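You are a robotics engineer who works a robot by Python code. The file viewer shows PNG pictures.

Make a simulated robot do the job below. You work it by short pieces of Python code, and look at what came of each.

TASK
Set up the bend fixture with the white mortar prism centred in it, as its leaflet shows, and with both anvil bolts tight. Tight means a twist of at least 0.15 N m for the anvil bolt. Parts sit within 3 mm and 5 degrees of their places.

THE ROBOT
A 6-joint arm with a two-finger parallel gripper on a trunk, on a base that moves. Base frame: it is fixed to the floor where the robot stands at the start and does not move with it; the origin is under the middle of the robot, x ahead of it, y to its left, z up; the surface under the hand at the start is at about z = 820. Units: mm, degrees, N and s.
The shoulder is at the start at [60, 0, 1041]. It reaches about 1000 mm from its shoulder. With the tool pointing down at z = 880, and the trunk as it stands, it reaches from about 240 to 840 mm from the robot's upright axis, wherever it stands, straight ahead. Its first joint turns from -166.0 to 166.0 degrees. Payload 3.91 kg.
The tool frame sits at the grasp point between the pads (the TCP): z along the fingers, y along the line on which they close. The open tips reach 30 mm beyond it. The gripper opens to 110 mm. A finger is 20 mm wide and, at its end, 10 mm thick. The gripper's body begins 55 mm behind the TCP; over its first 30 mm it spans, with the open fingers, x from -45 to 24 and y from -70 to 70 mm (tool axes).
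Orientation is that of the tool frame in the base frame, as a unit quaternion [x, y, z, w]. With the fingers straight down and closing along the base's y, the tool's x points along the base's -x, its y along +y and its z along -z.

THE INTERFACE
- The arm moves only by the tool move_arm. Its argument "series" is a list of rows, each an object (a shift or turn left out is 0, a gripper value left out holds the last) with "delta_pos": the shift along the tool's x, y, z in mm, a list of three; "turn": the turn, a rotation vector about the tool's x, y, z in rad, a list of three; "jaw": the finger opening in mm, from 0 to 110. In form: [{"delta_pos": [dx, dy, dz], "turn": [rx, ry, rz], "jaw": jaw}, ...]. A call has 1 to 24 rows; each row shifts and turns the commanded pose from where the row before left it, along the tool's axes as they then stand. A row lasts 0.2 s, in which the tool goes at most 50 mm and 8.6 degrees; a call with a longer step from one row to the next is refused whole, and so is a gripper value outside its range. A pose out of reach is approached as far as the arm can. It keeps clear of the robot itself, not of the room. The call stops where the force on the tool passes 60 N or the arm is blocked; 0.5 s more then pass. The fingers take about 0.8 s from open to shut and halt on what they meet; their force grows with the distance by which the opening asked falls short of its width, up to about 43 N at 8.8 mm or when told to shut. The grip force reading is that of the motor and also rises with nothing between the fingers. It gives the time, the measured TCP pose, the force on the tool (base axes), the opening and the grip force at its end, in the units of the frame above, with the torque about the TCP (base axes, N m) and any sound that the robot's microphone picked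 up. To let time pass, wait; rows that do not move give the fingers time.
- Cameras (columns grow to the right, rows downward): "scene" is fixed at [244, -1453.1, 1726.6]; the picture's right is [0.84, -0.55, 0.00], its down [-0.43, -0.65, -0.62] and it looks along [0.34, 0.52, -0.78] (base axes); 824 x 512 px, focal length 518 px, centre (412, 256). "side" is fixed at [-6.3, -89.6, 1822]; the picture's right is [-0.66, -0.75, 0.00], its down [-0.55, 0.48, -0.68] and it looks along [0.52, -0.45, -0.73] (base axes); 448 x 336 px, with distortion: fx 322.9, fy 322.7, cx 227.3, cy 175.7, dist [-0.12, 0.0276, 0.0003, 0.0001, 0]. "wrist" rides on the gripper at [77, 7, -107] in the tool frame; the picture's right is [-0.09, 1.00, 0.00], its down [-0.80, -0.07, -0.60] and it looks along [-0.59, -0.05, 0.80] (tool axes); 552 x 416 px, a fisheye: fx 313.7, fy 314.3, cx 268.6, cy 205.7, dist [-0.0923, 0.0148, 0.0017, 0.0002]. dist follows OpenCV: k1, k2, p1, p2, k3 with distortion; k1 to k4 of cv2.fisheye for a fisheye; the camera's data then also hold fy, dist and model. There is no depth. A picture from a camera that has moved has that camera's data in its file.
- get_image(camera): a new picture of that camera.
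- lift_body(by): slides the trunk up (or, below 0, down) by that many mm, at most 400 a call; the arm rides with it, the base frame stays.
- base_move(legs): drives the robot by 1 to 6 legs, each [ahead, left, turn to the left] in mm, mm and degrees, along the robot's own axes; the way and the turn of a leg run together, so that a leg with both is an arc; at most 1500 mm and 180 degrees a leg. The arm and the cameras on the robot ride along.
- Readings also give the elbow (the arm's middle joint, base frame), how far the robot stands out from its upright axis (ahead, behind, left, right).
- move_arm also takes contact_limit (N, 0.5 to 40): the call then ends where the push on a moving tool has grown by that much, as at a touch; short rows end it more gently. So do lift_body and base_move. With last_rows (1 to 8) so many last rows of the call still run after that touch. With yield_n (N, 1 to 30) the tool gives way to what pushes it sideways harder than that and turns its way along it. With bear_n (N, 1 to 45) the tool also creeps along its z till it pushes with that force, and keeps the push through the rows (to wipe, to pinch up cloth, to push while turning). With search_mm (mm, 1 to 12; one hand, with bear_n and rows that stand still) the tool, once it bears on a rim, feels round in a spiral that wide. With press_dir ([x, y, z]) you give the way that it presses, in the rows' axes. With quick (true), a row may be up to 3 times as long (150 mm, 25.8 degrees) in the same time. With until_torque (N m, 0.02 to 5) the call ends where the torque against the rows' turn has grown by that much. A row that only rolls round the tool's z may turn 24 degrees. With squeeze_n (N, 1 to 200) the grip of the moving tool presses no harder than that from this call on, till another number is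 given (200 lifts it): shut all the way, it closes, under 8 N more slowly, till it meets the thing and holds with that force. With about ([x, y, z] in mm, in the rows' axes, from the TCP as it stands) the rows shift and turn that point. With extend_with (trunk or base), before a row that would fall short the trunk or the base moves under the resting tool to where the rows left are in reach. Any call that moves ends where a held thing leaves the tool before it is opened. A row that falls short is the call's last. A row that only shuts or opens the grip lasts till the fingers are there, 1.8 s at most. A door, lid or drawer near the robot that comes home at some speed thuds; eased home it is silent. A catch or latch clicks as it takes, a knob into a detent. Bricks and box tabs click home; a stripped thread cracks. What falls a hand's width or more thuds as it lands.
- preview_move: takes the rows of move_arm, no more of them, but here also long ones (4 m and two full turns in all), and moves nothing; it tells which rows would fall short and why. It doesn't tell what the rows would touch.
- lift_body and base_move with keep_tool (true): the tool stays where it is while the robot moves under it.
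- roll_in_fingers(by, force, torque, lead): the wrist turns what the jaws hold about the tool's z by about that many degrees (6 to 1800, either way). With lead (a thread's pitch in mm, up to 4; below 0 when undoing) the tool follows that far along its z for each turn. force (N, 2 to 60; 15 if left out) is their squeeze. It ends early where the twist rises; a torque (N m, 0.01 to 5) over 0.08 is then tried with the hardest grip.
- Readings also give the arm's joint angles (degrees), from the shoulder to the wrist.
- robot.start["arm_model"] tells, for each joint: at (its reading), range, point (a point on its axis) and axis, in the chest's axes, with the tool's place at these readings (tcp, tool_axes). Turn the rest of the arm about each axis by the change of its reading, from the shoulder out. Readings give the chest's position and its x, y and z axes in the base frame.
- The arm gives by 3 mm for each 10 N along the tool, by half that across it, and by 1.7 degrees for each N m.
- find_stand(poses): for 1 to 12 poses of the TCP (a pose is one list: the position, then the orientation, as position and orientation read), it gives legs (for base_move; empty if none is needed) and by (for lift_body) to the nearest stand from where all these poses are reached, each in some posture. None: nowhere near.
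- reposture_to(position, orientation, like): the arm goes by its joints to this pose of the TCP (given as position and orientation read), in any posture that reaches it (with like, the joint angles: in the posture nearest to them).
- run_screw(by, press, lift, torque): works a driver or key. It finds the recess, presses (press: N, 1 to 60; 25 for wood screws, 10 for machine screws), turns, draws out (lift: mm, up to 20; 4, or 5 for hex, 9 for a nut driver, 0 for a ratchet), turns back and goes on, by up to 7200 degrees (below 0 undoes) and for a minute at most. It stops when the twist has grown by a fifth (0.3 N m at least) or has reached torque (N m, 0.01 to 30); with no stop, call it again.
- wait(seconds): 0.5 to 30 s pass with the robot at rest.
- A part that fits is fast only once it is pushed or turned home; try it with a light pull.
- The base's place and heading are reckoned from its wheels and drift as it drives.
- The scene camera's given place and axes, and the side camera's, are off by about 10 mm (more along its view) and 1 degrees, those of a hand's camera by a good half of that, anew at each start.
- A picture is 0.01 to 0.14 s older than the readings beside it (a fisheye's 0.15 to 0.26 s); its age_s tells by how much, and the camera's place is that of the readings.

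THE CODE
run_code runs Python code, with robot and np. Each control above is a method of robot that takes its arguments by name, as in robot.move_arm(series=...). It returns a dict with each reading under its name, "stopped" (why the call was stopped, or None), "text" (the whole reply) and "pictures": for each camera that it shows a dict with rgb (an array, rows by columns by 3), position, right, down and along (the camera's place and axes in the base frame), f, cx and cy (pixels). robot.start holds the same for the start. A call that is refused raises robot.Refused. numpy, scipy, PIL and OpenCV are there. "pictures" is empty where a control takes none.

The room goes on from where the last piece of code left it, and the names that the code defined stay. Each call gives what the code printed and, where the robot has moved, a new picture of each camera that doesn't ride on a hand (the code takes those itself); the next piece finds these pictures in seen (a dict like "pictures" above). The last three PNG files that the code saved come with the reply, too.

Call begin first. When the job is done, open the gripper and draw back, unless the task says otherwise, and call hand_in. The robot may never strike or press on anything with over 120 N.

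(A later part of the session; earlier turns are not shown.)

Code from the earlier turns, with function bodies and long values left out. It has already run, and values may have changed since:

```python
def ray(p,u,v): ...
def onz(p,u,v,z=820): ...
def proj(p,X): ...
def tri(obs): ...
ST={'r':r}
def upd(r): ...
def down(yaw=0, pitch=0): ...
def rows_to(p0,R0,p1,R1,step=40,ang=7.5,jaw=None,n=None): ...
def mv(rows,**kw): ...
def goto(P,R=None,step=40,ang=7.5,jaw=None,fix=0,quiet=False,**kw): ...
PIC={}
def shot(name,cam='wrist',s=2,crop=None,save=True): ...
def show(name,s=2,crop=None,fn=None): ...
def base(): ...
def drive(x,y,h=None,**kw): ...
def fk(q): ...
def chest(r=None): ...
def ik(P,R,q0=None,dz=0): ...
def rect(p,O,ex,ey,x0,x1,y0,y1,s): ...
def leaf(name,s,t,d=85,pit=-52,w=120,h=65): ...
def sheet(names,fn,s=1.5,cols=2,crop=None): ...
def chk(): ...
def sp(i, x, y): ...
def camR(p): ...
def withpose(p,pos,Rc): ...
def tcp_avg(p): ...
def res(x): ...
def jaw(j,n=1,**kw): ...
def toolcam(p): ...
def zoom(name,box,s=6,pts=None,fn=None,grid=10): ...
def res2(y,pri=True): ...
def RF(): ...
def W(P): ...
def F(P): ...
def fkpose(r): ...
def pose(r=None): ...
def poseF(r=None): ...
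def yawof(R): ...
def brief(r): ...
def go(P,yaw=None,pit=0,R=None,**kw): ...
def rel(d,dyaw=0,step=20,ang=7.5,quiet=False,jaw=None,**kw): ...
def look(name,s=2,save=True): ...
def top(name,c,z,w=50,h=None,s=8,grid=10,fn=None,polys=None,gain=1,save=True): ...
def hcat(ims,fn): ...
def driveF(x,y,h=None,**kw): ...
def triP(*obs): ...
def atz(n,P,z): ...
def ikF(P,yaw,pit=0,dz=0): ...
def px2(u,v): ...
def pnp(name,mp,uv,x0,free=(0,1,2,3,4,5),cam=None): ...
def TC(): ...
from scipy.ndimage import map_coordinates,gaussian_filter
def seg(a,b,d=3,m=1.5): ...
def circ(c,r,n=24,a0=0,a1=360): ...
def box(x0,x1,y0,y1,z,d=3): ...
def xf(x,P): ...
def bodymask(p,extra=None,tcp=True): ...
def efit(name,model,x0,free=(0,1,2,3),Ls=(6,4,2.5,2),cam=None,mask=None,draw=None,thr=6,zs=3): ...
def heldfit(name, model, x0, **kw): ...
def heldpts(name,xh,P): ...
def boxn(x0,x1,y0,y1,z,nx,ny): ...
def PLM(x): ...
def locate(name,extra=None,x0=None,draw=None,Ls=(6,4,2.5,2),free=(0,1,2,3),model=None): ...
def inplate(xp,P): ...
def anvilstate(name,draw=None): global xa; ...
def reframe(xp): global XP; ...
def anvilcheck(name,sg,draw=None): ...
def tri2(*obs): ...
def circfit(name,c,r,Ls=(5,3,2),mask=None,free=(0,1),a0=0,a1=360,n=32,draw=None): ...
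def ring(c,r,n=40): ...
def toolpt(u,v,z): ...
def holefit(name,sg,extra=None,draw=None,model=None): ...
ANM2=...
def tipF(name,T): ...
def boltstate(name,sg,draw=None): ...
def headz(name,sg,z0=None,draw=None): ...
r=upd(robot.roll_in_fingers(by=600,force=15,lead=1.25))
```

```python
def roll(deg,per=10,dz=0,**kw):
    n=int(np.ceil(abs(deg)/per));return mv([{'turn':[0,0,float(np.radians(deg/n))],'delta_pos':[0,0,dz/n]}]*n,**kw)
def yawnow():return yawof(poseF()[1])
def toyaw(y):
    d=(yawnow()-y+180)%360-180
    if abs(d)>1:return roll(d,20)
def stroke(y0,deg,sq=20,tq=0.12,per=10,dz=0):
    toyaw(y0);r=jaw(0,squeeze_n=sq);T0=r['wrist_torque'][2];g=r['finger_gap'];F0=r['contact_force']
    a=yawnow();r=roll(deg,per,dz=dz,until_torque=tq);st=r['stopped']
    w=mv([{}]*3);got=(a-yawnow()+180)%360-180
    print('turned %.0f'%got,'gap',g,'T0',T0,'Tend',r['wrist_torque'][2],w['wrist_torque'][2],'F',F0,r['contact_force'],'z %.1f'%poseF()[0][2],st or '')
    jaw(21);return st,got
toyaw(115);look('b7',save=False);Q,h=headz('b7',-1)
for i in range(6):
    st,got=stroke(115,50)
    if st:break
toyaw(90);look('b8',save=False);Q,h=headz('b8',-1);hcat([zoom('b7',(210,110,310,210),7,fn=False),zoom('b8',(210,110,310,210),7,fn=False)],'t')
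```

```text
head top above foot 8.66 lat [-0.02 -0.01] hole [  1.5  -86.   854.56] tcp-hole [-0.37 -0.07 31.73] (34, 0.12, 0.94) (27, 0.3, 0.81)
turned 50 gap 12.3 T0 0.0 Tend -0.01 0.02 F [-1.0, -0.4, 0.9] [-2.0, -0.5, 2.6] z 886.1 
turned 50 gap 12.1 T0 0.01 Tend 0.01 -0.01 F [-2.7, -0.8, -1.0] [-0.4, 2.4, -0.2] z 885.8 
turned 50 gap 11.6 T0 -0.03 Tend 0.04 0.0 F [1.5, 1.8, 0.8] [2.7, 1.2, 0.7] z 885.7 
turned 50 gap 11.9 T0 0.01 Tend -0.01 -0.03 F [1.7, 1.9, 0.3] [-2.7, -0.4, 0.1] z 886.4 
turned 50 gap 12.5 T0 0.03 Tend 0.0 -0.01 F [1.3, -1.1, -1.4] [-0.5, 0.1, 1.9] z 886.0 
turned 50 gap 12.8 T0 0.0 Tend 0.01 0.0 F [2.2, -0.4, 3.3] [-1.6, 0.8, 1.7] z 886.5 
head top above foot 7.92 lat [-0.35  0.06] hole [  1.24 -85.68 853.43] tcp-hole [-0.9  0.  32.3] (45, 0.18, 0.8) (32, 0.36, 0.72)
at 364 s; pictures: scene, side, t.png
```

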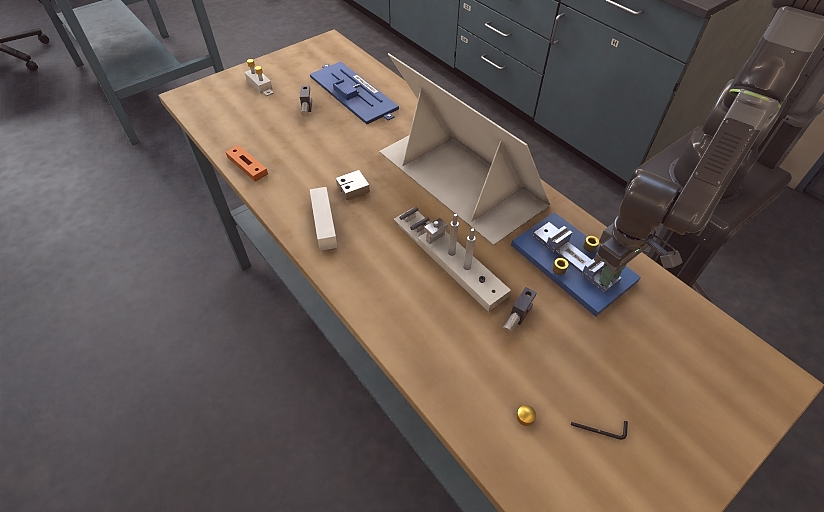

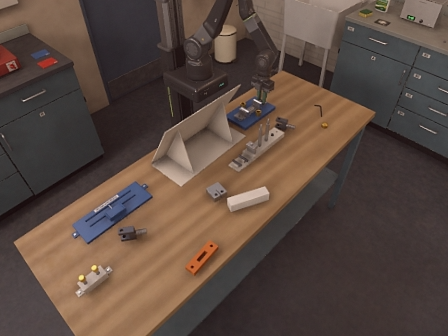

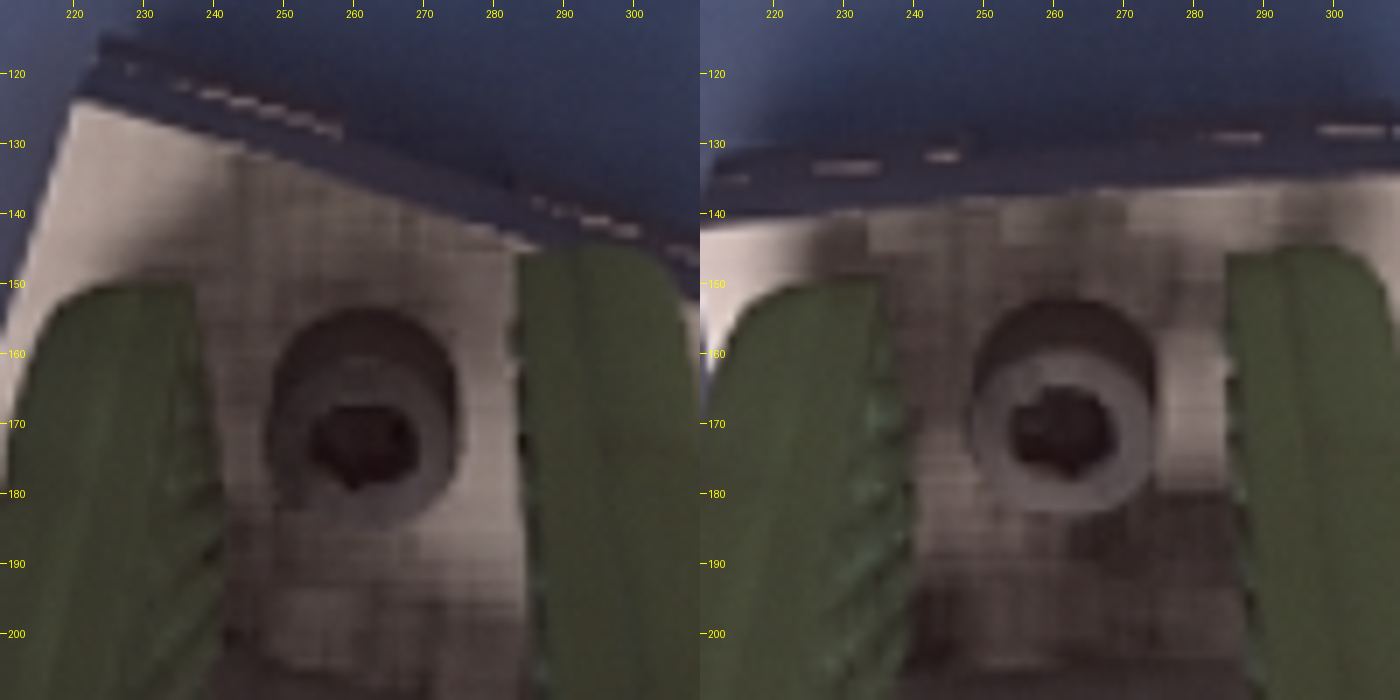

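```python
for i in range(10):
    st,got=stroke(115,50,sq=30)
    if st:break
toyaw(90);look('b8',save=False);Q,h=headz('b8',-1);zoom('b8',(210,110,310,210),7)
```

```text
turned 50 gap 12.1 T0 0.01 Tend -0.01 -0.01 F [-1.5, -0.2, 2.5] [-1.5, 2.8, 2.1] z 886.1 
turned 50 gap 12.0 T0 -0.02 Tend -0.01 0.0 F [2.0, 1.9, 0.2] [-0.4, 2.6, 1.9] z 885.7 
turned 50 gap 11.5 T0 0.04 Tend 0.05 -0.02 F [-0.6, 2.2, -0.2] [0.2, 2.7, 0.2] z 885.6 
turned 36 gap 11.8 T0 0.01 Tend 0.0 0.01 F [3.5, 0.6, 2.6] [1.2, -1.1, -0.5] z 886.6 stopped in row 4: the torque grew by the amount asked; the commanded pose is now the measured one
head top above foot 6.80 lat [-0.2   0.03] hole [  1.52 -85.97 854.02] tcp-hole [-1.19  0.77 33.51] (45, 0.15, 0.96) (29, 0.38, 0.55)
at 386 s; pictures: scene, side, b8.png
```

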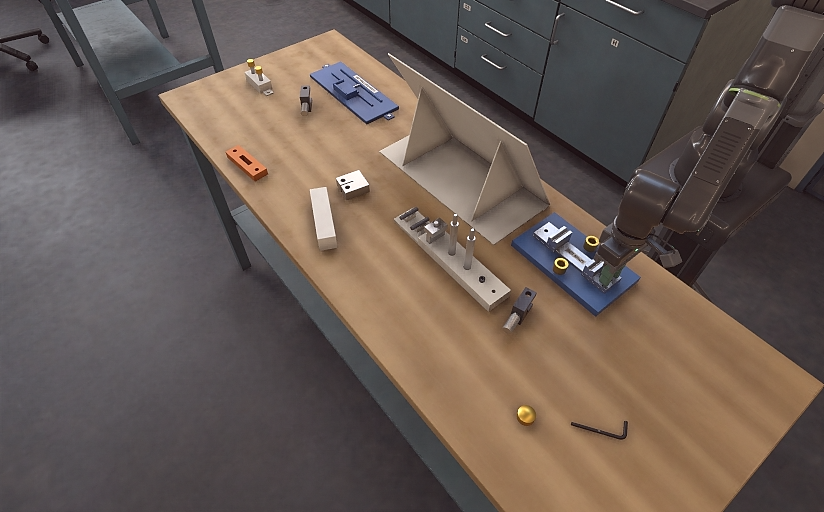

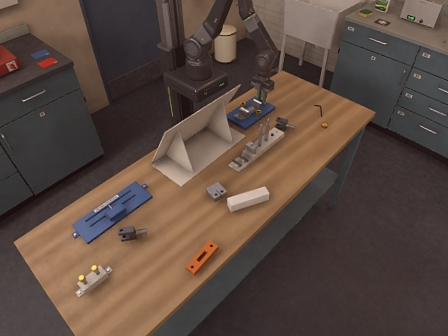

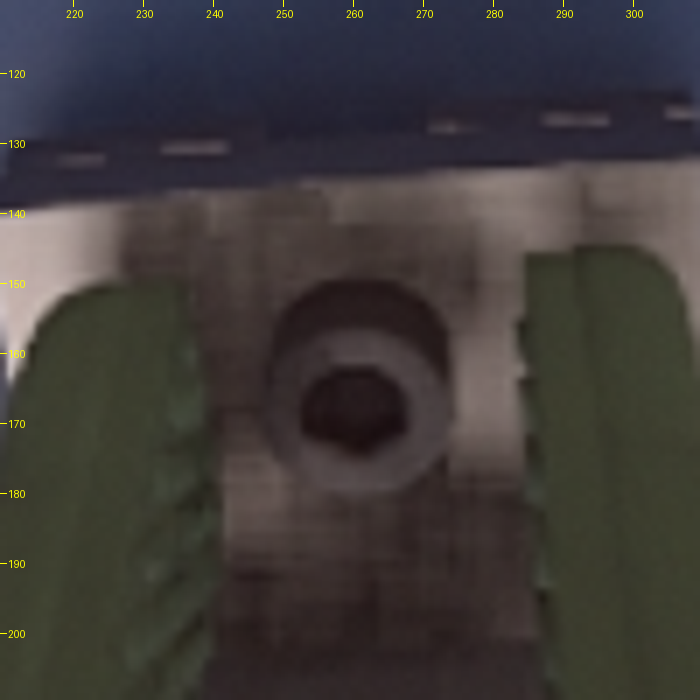

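```python
rel([1.0,-0.8,-2]);toyaw(110);look('b8',save=False);Q,h=headz('b8',-1)
r=jaw(0,squeeze_n=200);brief(r)
def tq(n=4):
    v=[];f=[]
    for i in range(n):
        r=upd(robot.wait(seconds=0.5));v.append(r['wrist_torque']);f.append(r['contact_force'])
    return np.mean(v,0),np.mean(f,0)
print(tq())
for i in range(12):
    r=roll(2.5,1.25);T,Fm=tq(3);print('yaw %.1f'%yawnow(),'Tend',r['wrist_torque'][2],'T',T,'F',Fm,r['finger_gap'],r['stopped'])
    if T[2]>0.3:break
```

```text
F: [  0.9 -85.9 885. ] yaw 90.0 z [0.012, -0.012, -1.0] force [-0.5 -0.4 -0.2] T [ 0.02 -0.02  0.  ] gap 20.7 gf 0.0 J [-14.8, 40.0, 0.0, 102.9, 1.3, 37.5, 103.7]   
head top above foot 6.88 lat [-0.12 -0.03] hole [  1.04 -85.97 853.63] tcp-hole [ 0.7   0.27 31.03] (33, 0.1, 1.0) (30, 0.34, 0.73)
F: [  1.5 -86.  885. ] yaw 109.8 z [0.007, -0.007, -1.0] force [-1.5  0.7  2.4] T [ 0.02 -0.    0.03] gap 12.0 gf 43.0 J [-15.0, 40.0, 0.0, 103.1, 0.7, 37.2, 84.5]   ['mean force: [-0.69, 0.96, 1.97]']
(array([ 0.06,  0.03, -0.03]), array([-2.3 , -0.3 ,  2.65]))
yaw 107.7 Tend 0.06 T [0.05 0.04 0.01] F [-2.07 -0.53  1.73] 12.0 None
yaw 105.0 Tend 0.07 T [ 0.01  0.01 -0.01] F [-1.5  -0.2   5.27] 11.9 None
yaw 102.8 Tend 0.14 T [-0.02  0.04  0.03] F [-2.8  -0.53  2.1 ] 11.8 None
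yaw 100.1 Tend 0.12 T [-0.02  0.04  0.06] F [-2.77 -0.43 -0.57] 11.8 None
yaw 97.8 Tend 0.1 T [-0.08  0.15  0.03] F [-3.97 -2.3  -0.03] 11.3 None
yaw 95.2 Tend 0.08 T [-0.15  0.05  0.05] F [-0.47 -4.97 -0.3 ] 11.2 None
yaw 92.4 Tend 0.08 T [-0.14  0.07 -0.01] F [-1.4  -3.5   1.17] 11.2 None
yaw 90.2 Tend 0.07 T [-0.08  0.12  0.02] F [-3.73 -2.2   1.87] 11.2 None
yaw 87.5 Tend 0.09 T [-0.1   0.02  0.  ] F [-0.7  -3.7   2.87] 11.2 None
yaw 85.0 Tend 0.1 T [-0.1   0.12 -0.01] F [-0.13 -3.53  3.73] 11.3 None
yaw 82.5 Tend 0.08 T [-0.05  0.09  0.01] F [-3.73 -2.67  0.17] 11.3 None
yaw 80.3 Tend 0.09 T [-0.09  0.14  0.02] F [-4.77 -2.33 -1.67] 11.3 None
at 417 s; pictures: scene, side
```

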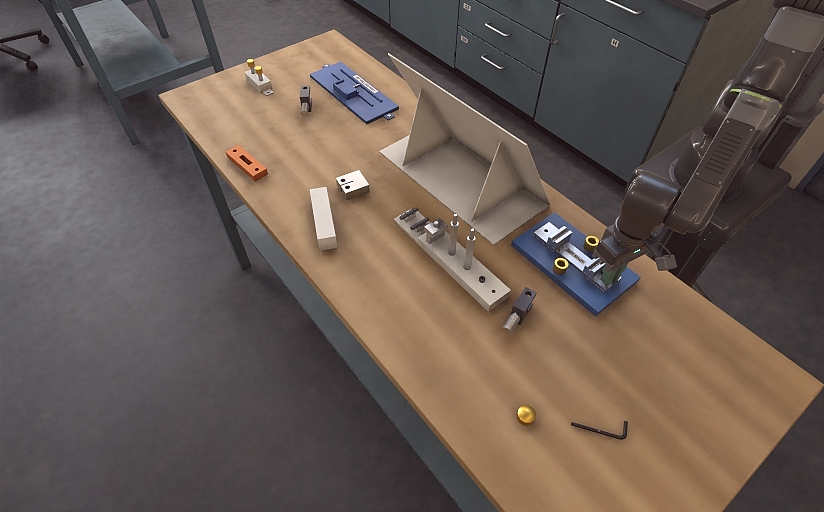

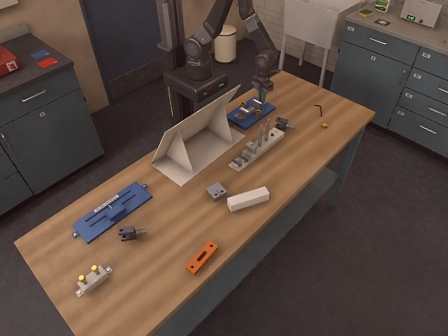

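```python
def sock(name,sg):
    look(name,save=False);P,R=PIC[name]['tcp'];c=P+R.apply([0,0,23.5]);c2,_=circfit(name,c,6.5,Ls=(4,3,2))
    p=PIC[name];g=gaussian_filter(p['rgb'].astype(float).mean(2),0.4)
    a=np.radians(np.arange(0,360,5));rr=np.arange(2.6,4.2,0.1)
    Pp=np.array([[c2[0]+r*np.cos(t),c2[1]+r*np.sin(t),c2[2]] for t in a for r in rr]);uv=proj(p,Pp)
    v=map_coordinates(g,[uv[:,1],uv[:,0]],order=3).reshape(len(a),-1).mean(1)
    h=np.sum(-v*np.exp(6j*a))/len(a);ang=np.degrees(np.angle(h))/6%60
    print(name,'hex corner angle %.1f'%ang,'amp %.2f'%abs(h),'yaw %.1f'%yawof(R))
    return top(name,c2[:2],c2[2],11,s=16,grid=0,gain=2.5,save=False)
ims=[]
jaw(21);toyaw(115);ims.append(sock('s0',-1))
for i in range(3):
    st,got=stroke(115,50,sq=200,tq=0.33,per=5);toyaw(115);ims.append(sock('s%d'%(i+1),-1))
hcat(ims,'t')
```

```text
s0 hex corner angle 17.1 amp 1.56 yaw 114.8
turned 50 gap 12.0 T0 0.03 Tend 0.07 0.04 F [-0.6, -0.3, -0.3] [-1.3, -0.1, 1.7] z 886.8 
s1 hex corner angle 57.1 amp 1.07 yaw 115.0
turned 50 gap 11.5 T0 0.01 Tend 0.07 -0.06 F [-2.4, -1.2, 0.5] [-2.0, 0.9, 1.0] z 885.3 
s2 hex corner angle 49.1 amp 1.02 yaw 114.9
turned 50 gap 11.3 T0 0.02 Tend 0.12 0.01 F [-1.5, 0.2, 2.2] [-3.6, -2.2, 0.9] z 885.5 
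s3 hex corner angle 42.6 amp 1.29 yaw 115.1
at 443 s; pictures: scene, side, t.png
```

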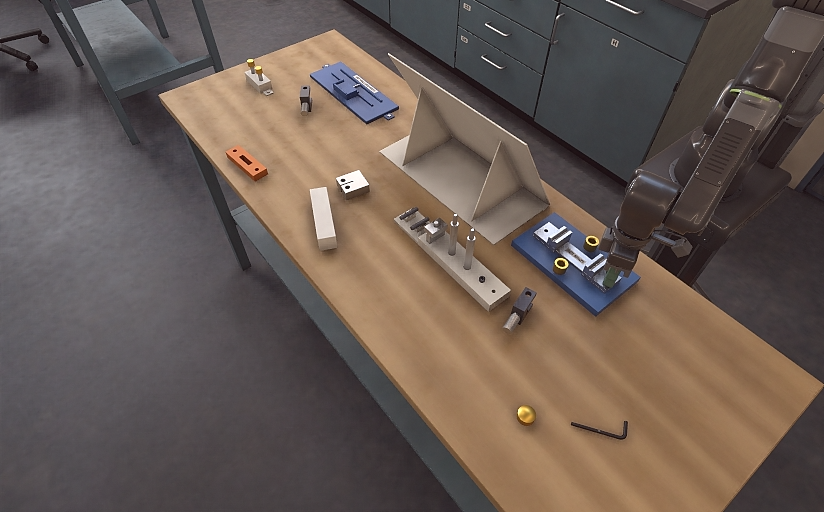

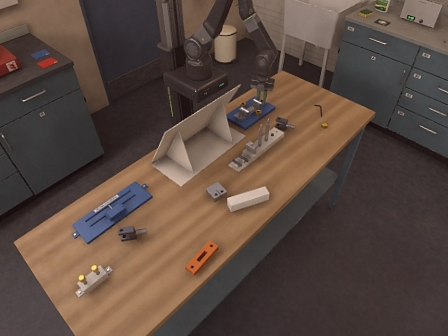

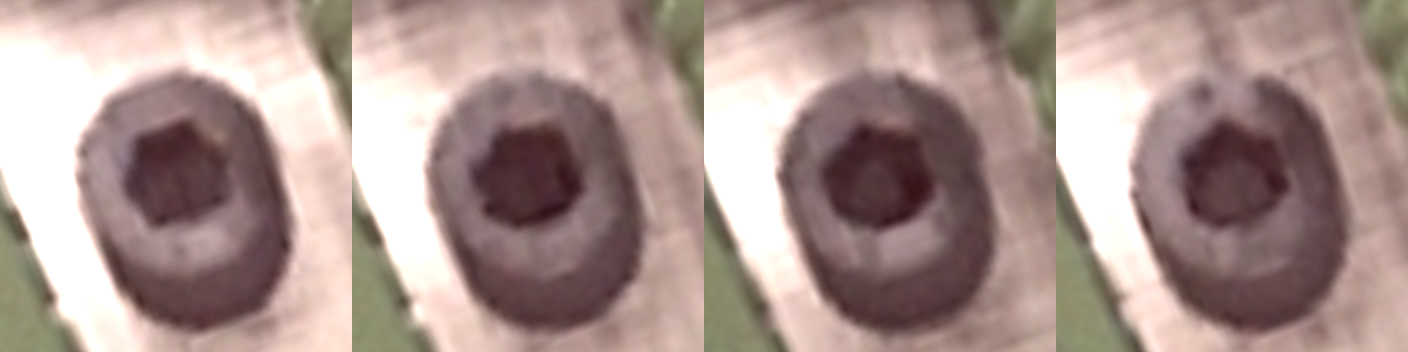

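```python
ims=[]
for t in (0.15,0.2,0.25):
    print(t);st,got=stroke(115,50,sq=200,tq=t,per=5);toyaw(115);ims.append(sock('s',-1))
    print(PIC['s']['tcp'][0])
hcat(ims,'t')
```

```text
0.15
turned 5 gap 11.7 T0 -0.03 Tend -0.09 -0.02 F [-3.6, -1.2, -0.2] [-1.6, 0.4, 0.6] z 885.8 stopped in row 3: the torque grew by the amount asked; the commanded pose is now the measured one
s hex corner angle 41.0 amp 0.70 yaw 114.8
[  1.77 -86.29 885.42]
0.2
turned 24 gap 11.6 T0 -0.01 Tend -0.05 -0.03 F [0.7, 0.0, 0.9] [-3.8, -0.9, 0.9] z 885.9 stopped in row 6: the torque grew by the amount asked; the commanded pose is now the measured one
s hex corner angle 35.7 amp 0.89 yaw 114.9
[  1.13 -87.98 886.18]
0.25
turned 38 gap 11.9 T0 0.0 Tend 0.03 0.03 F [2.0, 1.6, 0.7] [-1.2, -0.9, 0.9] z 886.4 stopped in row 9: the torque grew by the amount asked; the commanded pose is now the measured one
s hex corner angle 36.7 amp 0.36 yaw 115.0
[  0.87 -87.32 886.49]
at 462 s; pictures: scene, side, t.png
```

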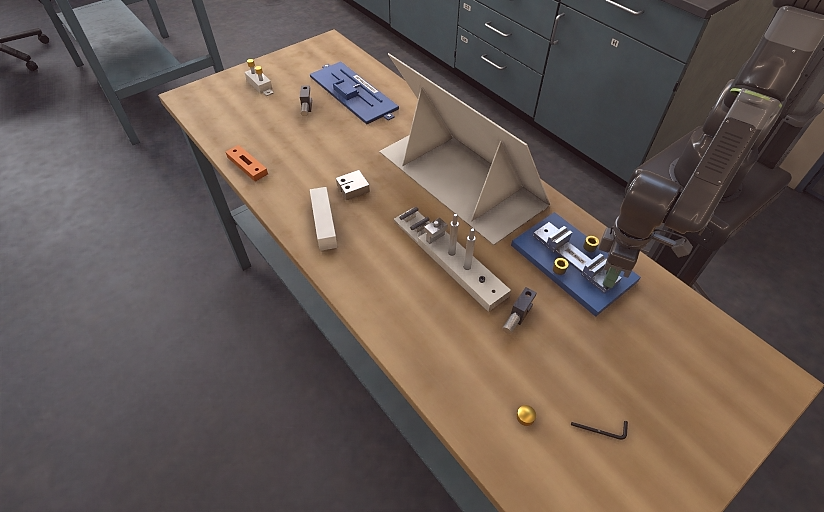

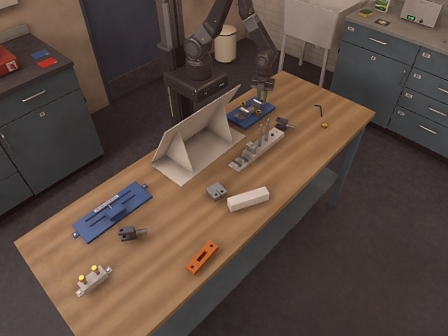

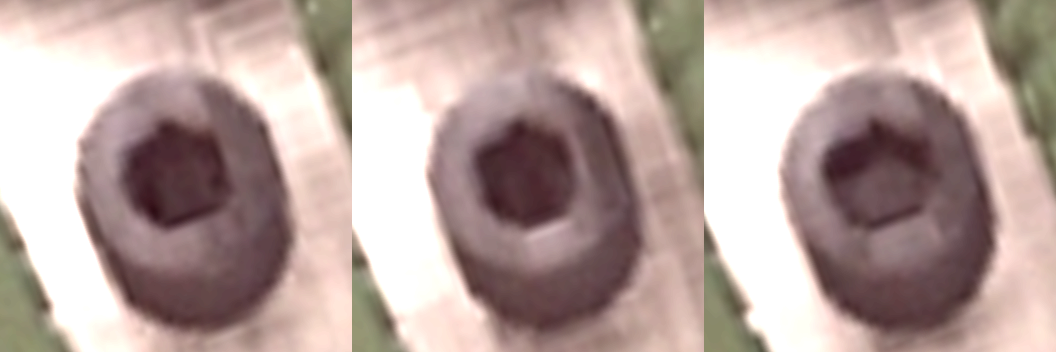

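```python
def center(sg,yaw,zt=31.3,n=2):
    for k in range(n):
        look('c',save=False);Q,h=headz('c',sg);P,R=PIC['c']['tcp']
        Rt=down(yaw);tgt=h+[0,0,zt];p,Rw=pose()
        dR=(RF()*Rt*R.inv()*RF().inv())
        if np.linalg.norm(tgt-P)<0.6 and dR.magnitude()<0.008:break
        mv(rows_to(p,Rw,p+RF().apply(tgt-P),dR*Rw))
center(-1,115,n=3);a=sock('s',-1)
r=upd(robot.roll_in_fingers(by=50,force=40,torque=0.3,lead=1.25));brief(r);print(r['time'])
toyaw(115);b=sock('s',-1);hcat([a,b],'t')
```

```text
head top above foot 6.69 lat [-0.04 -0.01] hole [  1.09 -86.31 854.66] tcp-hole [-0.15 -1.   31.59] (33, 0.06, 1.0) (31, 0.26, 0.68)
head top above foot 6.88 lat [-0.11 -0.03] hole [  1.36 -86.36 854.56] tcp-hole [ 0.24 -0.24 31.14] (31, 0.08, 1.0) (30, 0.33, 0.63)
s hex corner angle 34.2 amp 0.81 yaw 115.0
F: [  1.6 -86.1 885.8] yaw 65.3 z [0.001, 0.01, -1.0] force [-0.3  0.4 -0.1] T [-0.03  0.04  0.  ] gap 20.1 gf 0.1 J [-15.4, 39.9, 0.0, 103.6, -0.9, 36.6, 130.7]   ['mean force: [0.32, -0.45, -0.21]', 'fingers rolled: 50.0', 'strokes: 1']
471.1
s hex corner angle 24.7 amp 0.53 yaw 114.6
at 473 s; pictures: scene, side, t.png
```

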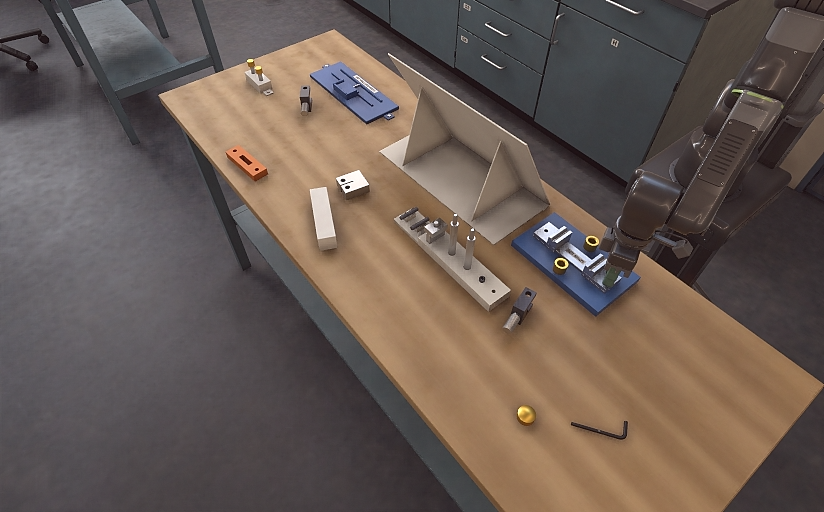

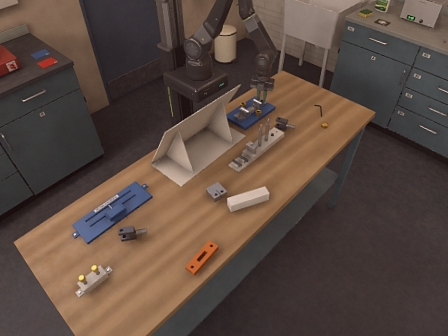

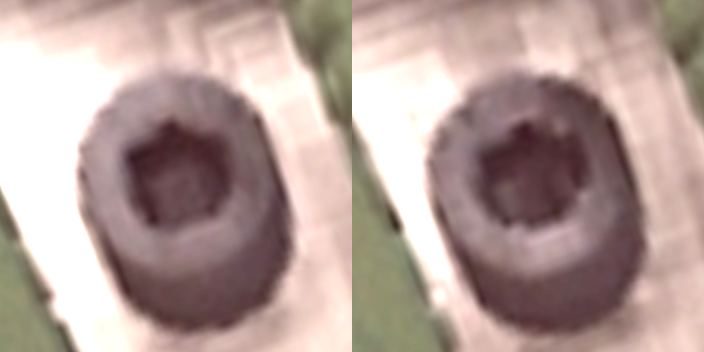

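```python
ims=[]
for t,f in ((0.2,15),(0.2,15),(0.25,15)):
    r=upd(robot.roll_in_fingers(by=50,force=f,torque=t,lead=1.25));brief(r)
    toyaw(115);center(-1,115,n=2);ims.append(sock('s',-1))
hcat(ims,'t')
```

```text
F: [  2.3 -86.6 885.7] yaw 64.7 z [0.004, 0.005, -1.0] force [-0.3  0.1  0.4] T [ 0.01 -0.02 -0.01] gap 21.4 gf 0.1 J [-15.3, 39.9, 0.0, 103.4, -0.3, 37.0, 130.8]   ['mean force: [-0.47, -0.07, 0.04]', 'fingers rolled: 50.0', 'strokes: 1']
head top above foot 6.64 lat [-0.17 -0.06] hole [  0.65 -85.06 854.45] tcp-hole [ 0.66 -0.28 31.68] (33, 0.07, 0.97) (31, 0.22, 0.74)
head top above foot 6.71 lat [-0.11 -0.03] hole [  1.21 -86.01 854.83] tcp-hole [-0.78 -1.02 30.9 ] (38, 0.09, 0.92) (30, 0.17, 0.73)
s hex corner angle 30.8 amp 1.50 yaw 115.0
F: [  2.  -85.8 886.1] yaw 65.2 z [0.006, -0.008, -1.0] force [ 0.4 -0.6  0.3] T [ 0.03 -0.03  0.01] gap 20.5 gf 0.0 J [-14.9, 39.9, 0.0, 103.2, 0.9, 37.1, 128.9]   ['mean force: [-0.06, -0.04, -0.21]', 'fingers rolled: 50.0', 'strokes: 1']
head top above foot 6.62 lat [-0.18 -0.05] hole [  1.29 -86.07 854.18] tcp-hole [-0.84  0.08 32.15] (39, 0.1, 1.0) (31, 0.22, 0.74)
head top above foot 6.95 lat [-0.14 -0.04] hole [  1.12 -86.33 853.94] tcp-hole [ 0.17 -0.18 31.09] (35, 0.1, 1.0) (32, 0.22, 0.69)
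s hex corner angle 27.5 amp 1.12 yaw 115.2
F: [  2.1 -86.1 884.8] yaw 65.2 z [-0.003, 0.002, -1.0] force [0.2 0.3 0. ] T [ 0.    0.01 -0.01] gap 21.4 gf 0.1 J [-15.3, 39.9, 0.0, 103.6, -0.4, 36.4, 130.4]   ['mean force: [0.61, 0.33, 0.24]', 'fingers rolled: 50.0', 'strokes: 1']
head top above foot 6.69 lat [-0.03 -0.01] hole [  1.55 -86.45 854.64] tcp-hole [ 0.33  0.52 31.48] (35, 0.09, 1.0) (30, 0.15, 0.73)
head top above foot 6.80 lat [-0.1  -0.03] hole [  1.26 -86.35 854.1 ] tcp-hole [ 0.09 -0.53 30.99] (33, 0.06, 1.0) (31, 0.29, 0.74)
s hex corner angle 33.6 amp 1.17 yaw 115.3
at 501 s; pictures: scene, side, t.png
```

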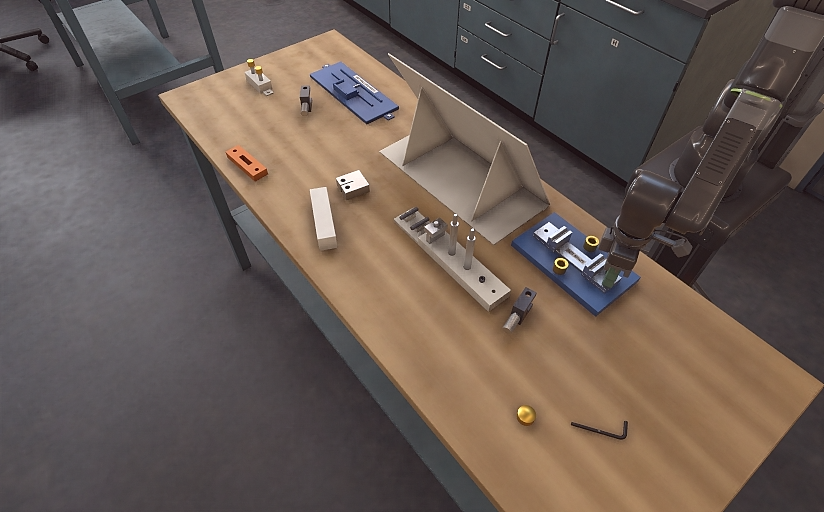

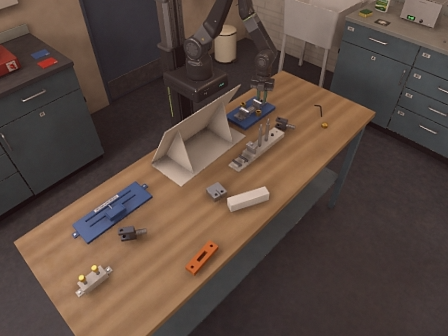

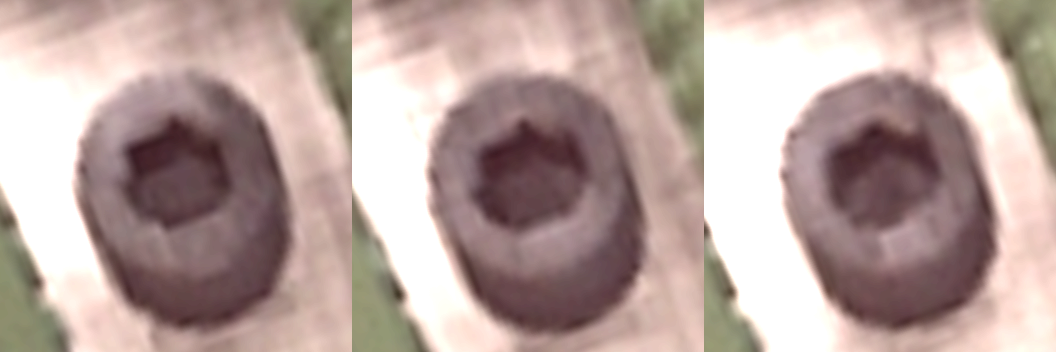

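```python
def trial(y0,deg,per,t,sg=-1):
    toyaw(y0);r=jaw(0,squeeze_n=200);a=yawnow()
    r=roll(deg,per,until_torque=t);st=r['stopped'];got=(a-yawnow()+180)%360-180
    print('per',per,'thr',t,'turned %.0f'%got,'Tend',r['wrist_torque'][2],(st or '')[:18]);jaw(21)
for per,t in [(2.5,0.18),(2.5,0.22),(10,0.18),(10,0.22),(10,0.26),(20,0.22),(20,0.3),(20,0.4)]:
    trial(120,60,per,t)
    if t in(0.22,0.3):toyaw(115);center(-1,115,n=1)
toyaw(115);sock('s',-1).save('t.png')
```

```text
per 2.5 thr 0.18 turned 39 Tend -0.08 stopped in row 17:
per 2.5 thr 0.22 turned 46 Tend -0.01 stopped in row 20:
head top above foot 6.97 lat [0.03 0.01] hole [  0.99 -86.02 853.63] tcp-hole [-0.07 -0.52 30.67] (32, 0.07, 1.0) (31, 0.35, 0.81)
per 10 thr 0.18 turned 37 Tend -0.08 stopped in row 5: 
per 10 thr 0.22 turned 49 Tend -0.06 stopped in row 6: 
head top above foot 6.71 lat [-0.12 -0.04] hole [  1.28 -85.79 854.27] tcp-hole [ 0.65 -0.05 31.4 ] (34, 0.09, 0.97) (31, 0.17, 0.71)
per 10 thr 0.26 turned 53 Tend -0.03 stopped in row 6: 
per 20 thr 0.22 turned 51 Tend -0.06 stopped in row 3: 
head top above foot 6.85 lat [-0.03 -0.01] hole [  1.18 -85.91 853.82] tcp-hole [-0.4  -0.4  30.91] (33, 0.08, 1.0) (30, 0.16, 0.7)
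per 20 thr 0.3 turned 60 Tend 0.18 
head top above foot 6.59 lat [-0.05 -0.01] hole [  1.19 -86.14 854.64] tcp-hole [-0.49  0.06 31.37] (34, 0.07, 1.0) (32, 0.2, 0.62)
per 20 thr 0.4 turned 60 Tend 0.22 
s hex corner angle 15.4 amp 0.83 yaw 115.0
at 555 s; pictures: scene, side, t.png
```

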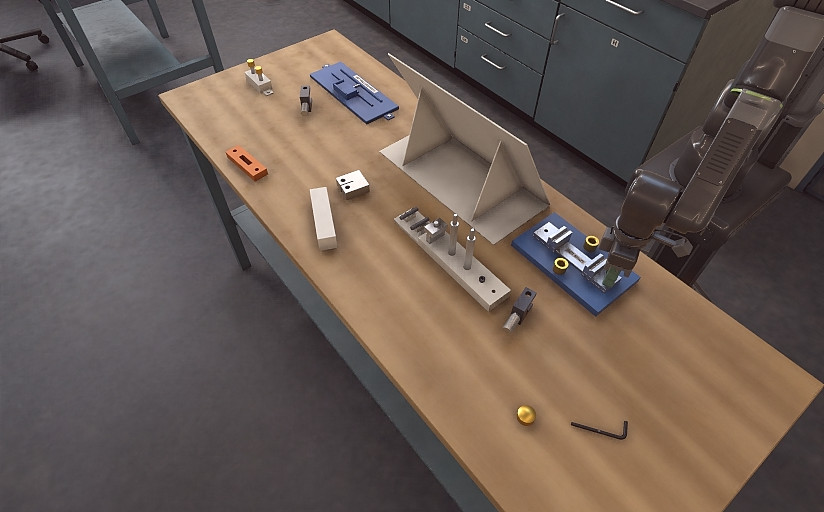

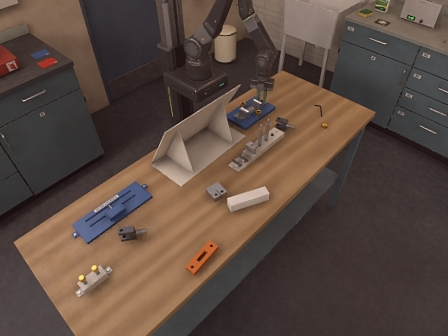

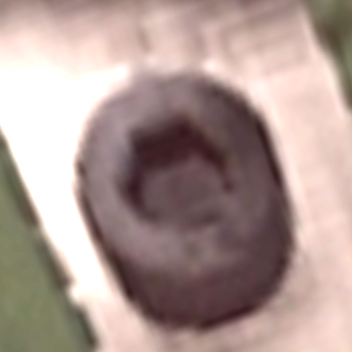

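```python
for y0 in (120,110,100,115):trial(y0,60,20,0.5)
toyaw(115);sock('s',-1)
toyaw(90);rel([0,0,50])
go([-60,-60,985],90);go([-199,40,935],90,-12,jaw=26)
go([-199,72,905],90,-12,contact_limit=6);look('b1',save=False);print(PIC['b1']['tcp'][0])
top('b1',(-199,80),850,30,s=12,grid=5,polys=[ring((-199,80.6,850),6.5),ring((-199,80.6,842),6.5)])
shot('sc',cam='scene',save=False);zoom('sc',(420,170,560,320),6,grid=0)
```

```text
per 20 thr 0.5 turned 60 Tend 0.22 
per 20 thr 0.5 turned 60 Tend 0.2 
per 20 thr 0.5 turned 60 Tend 0.03 
per 20 thr 0.5 turned 60 Tend 0.19 
s hex corner angle 17.0 amp 1.00 yaw 114.9
F: [  0.7 -84.5 935.4] yaw 90.3 z [-0.001, -0.004, -1.0] force [-0.7  0.4 -0.5] T [ 0.01 -0.02  0.  ] gap 20.9 gf 0.0 J [-14.8, 33.7, 0.0, 102.0, 0.3, 44.1, 104.2]   
F: [-60.1 -58.8 985.5] yaw 89.8 z [-0.003, -0.0, -1.0] force [0.2 0.3 0.3] T [ 0.    0.02 -0.03] gap 20.9 gf 0.0 J [-9.9, 34.1, 0.0, 89.5, 0.0, 56.2, 100.0]   
F: [-197.9   39.2  933.6] yaw 90.2 z [0.003, 0.204, -0.979] force [ 0.9 -0.5  0.1] T [-0.01  0.01 -0.01] gap 26.1 gf 0.0 J [-2.4, 53.6, 0.0, 66.1, -13.4, 61.6, 98.7]   
F: [-198.    69.9  904.4] yaw 89.9 z [0.0, 0.208, -0.978] force [-0.5  0.4 -0.1] T [-0.01 -0.06  0.02] gap 26.1 gf 0.2 J [0.4, 56.1, 0.0, 66.7, -14.2, 57.8, 97.3]   
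[-198.46   69.66  904.43]
at 579 s; pictures: scene, side, b1_t.png, sc.png
```

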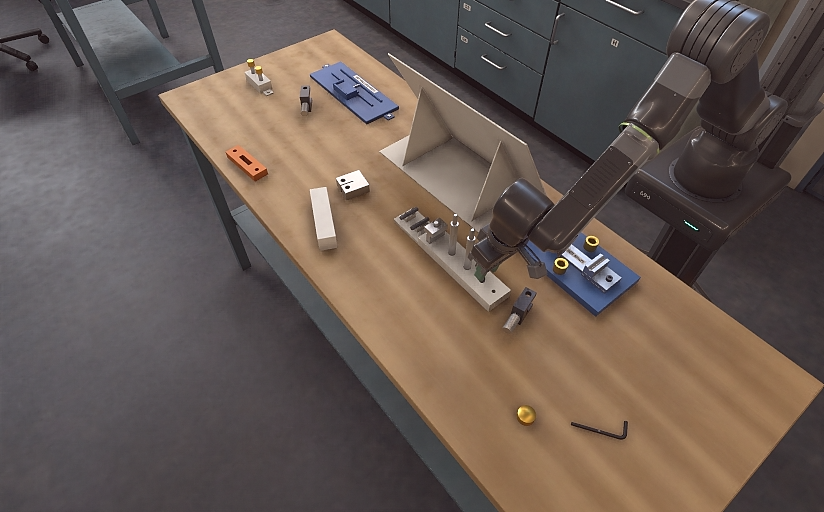

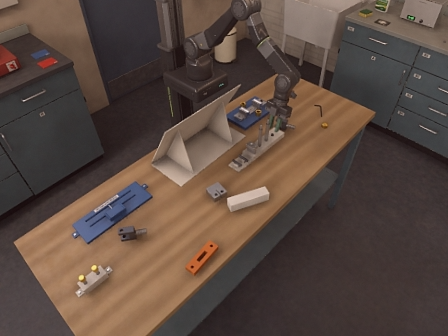

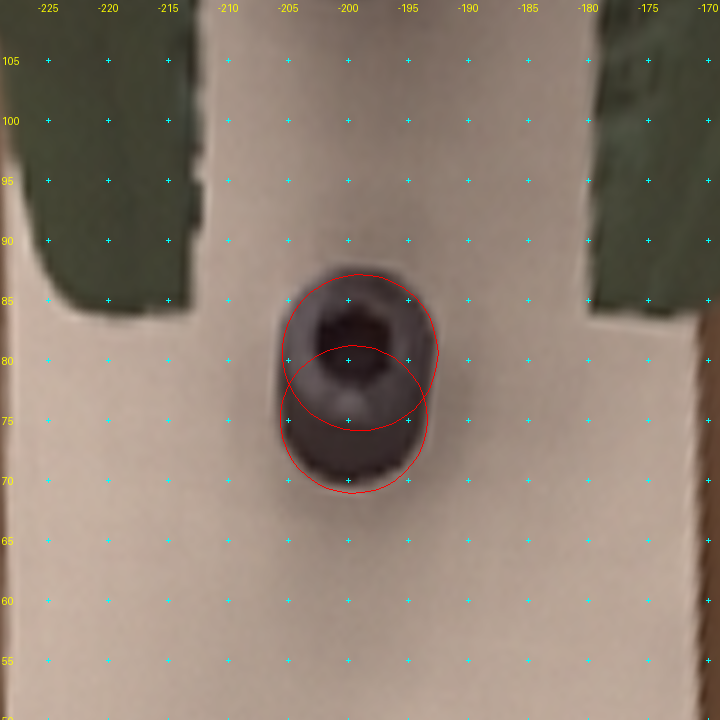

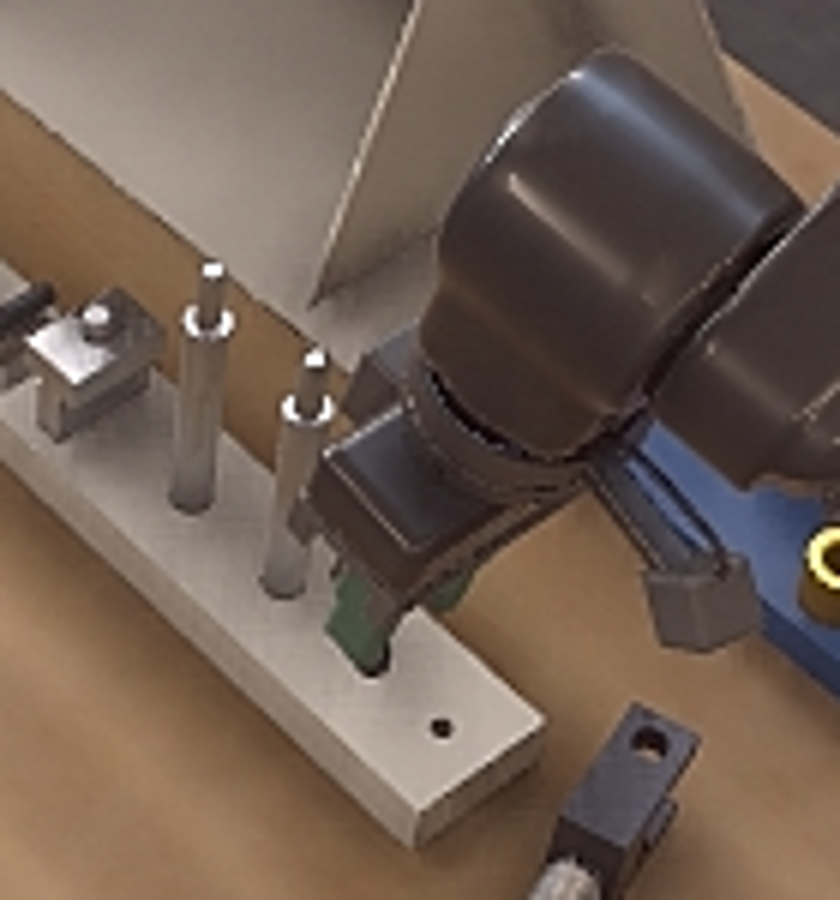

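```python
P=PIC['b1']['tcp'][0]
rel(np.array([-199.4,76,880])-P,contact_limit=5)
r=rel([0,0,-8],step=1,contact_limit=5)
look('b1',save=False);P,R=PIC['b1']['tcp'];print(P,P+R.apply([0,0,30]),P+R.apply([10,0,30]))
top('b1',(-199,80),850,30,s=12,grid=5,polys=[ring((-199,80.6,850),6.5),ring((-199,80.6,842),6.5)])
```

```text
F: [-199.7   76.5  880.6] yaw 89.9 z [-0.0, 0.208, -0.978] force [-0.7 -0.1 -0.5] T [-0.05  0.    0.01] gap 26.1 gf 0.2 J [1.1, 58.4, 0.0, 66.6, -14.6, 55.5, 97.3]   
F: [-201.6   77.   876.2] yaw 90.0 z [0.001, 0.208, -0.978] force [-0.4  0.5 -0.4] T [-0.02  0.02 -0.02] gap 26.1 gf 0.1 J [1.1, 59.0, 0.0, 66.2, -14.7, 55.4, 97.3] STOP: stopped in row 8: the force on the tool changed by as much as was asked; the commanded pose now lies on the row's line, as far along as the tool got ["stopped in row 8: the force on the tool changed by as much as was asked; the commanded pose now lies on the row's line, as far along as the tool got"]
[-201.96   76.71  876.  ] [-201.95   82.95  846.65] [-201.96   73.17  844.57]
at 584 s; pictures: scene, side, b1_t.png
```

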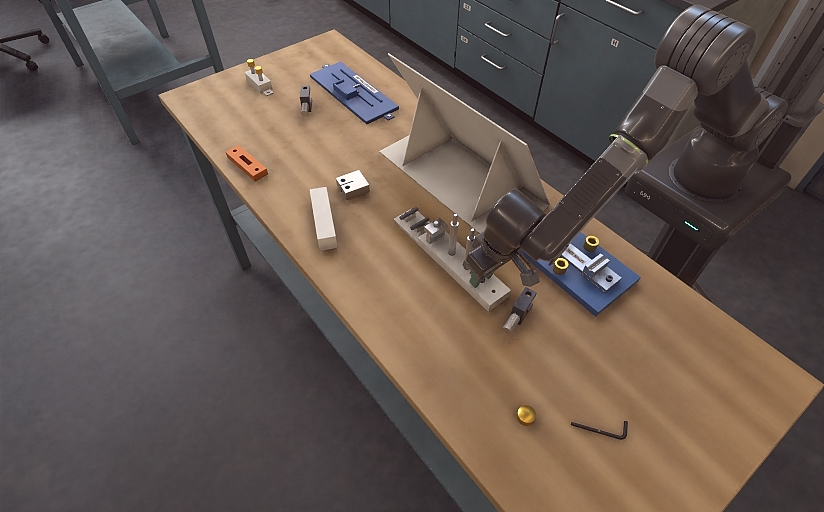

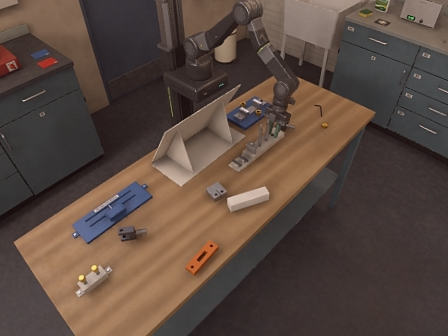

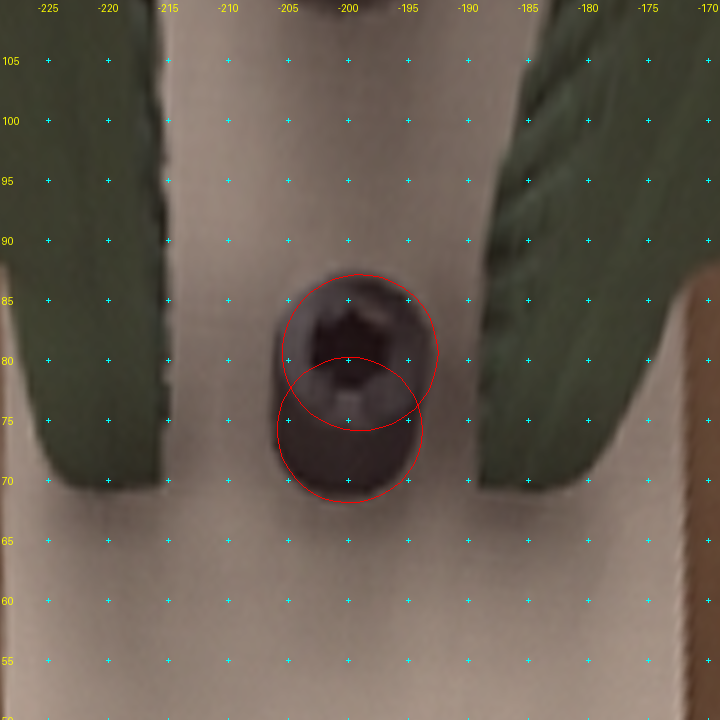

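```python
rel([2.3,0.5,-0.3]);look('b1',save=False);P,R=PIC['b1']['tcp'];print(P,P+R.apply([10,0,30]))
c,e=circfit('b1',[-199.6,80.8,851],6.5);print(c,e)
r=jaw(0,squeeze_n=200);brief(r)
Rg=poseF()[1]
r=rel([0,0,30],step=3,contact_limit=10)
rel([0,-30,15])
look('b2',save=False);brief(ST['r'])
zoom('b2',(200,100,320,220),8)
```

```text
F: [-199.3   77.3  876. ] yaw 89.9 z [-0.0, 0.207, -0.978] force [-1.3 -0.4  1.2] T [-0.04 -0.01 -0.04] gap 26.0 gf 0.2 J [1.2, 58.8, 0.0, 66.7, -14.7, 55.1, 97.4]   
[-199.45   77.08  876.  ] [-199.46   73.53  844.58]
[-198.82   79.87  851.  ] (30, 0.26, 0.9)
F: [-198.9   77.2  875.8] yaw 89.9 z [0.001, 0.206, -0.979] force [-0.2 -0.4  3.3] T [-0.05  0.    0.01] gap 11.2 gf 43.1 J [1.2, 58.8, 0.0, 66.7, -14.6, 55.1, 97.3]   ['mean force: [-0.52, -0.77, 2.77]']
F: [-197.2   77.6  906.7] yaw 89.9 z [0.001, 0.207, -0.978] force [-0.7 -0.5 -0.8] T [-0.02 -0.01  0.  ] gap 11.2 gf 42.8 J [1.2, 56.0, 0.0, 66.5, -14.1, 58.0, 96.4]   
F: [-196.9   47.5  921.2] yaw 89.9 z [0.001, 0.208, -0.978] force [ 0.5 -0.  -0.6] T [ 0.01 -0.   -0.02] gap 11.2 gf 42.7 J [-1.6, 54.4, 0.0, 67.0, -13.9, 59.7, 98.9]   
F: [-197.    47.7  921.1] yaw 89.9 z [0.001, 0.208, -0.978] force [-0.6  0.5 -0.7] T [ 0.01  0.02 -0.02] gap 11.2 gf 42.8 J [-1.6, 54.4, 0.0, 67.0, -13.9, 59.7, 98.8]   ['mean force: [-0.08, -0.11, -0.01]']
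at 589 s; pictures: scene, side, b2.png
```

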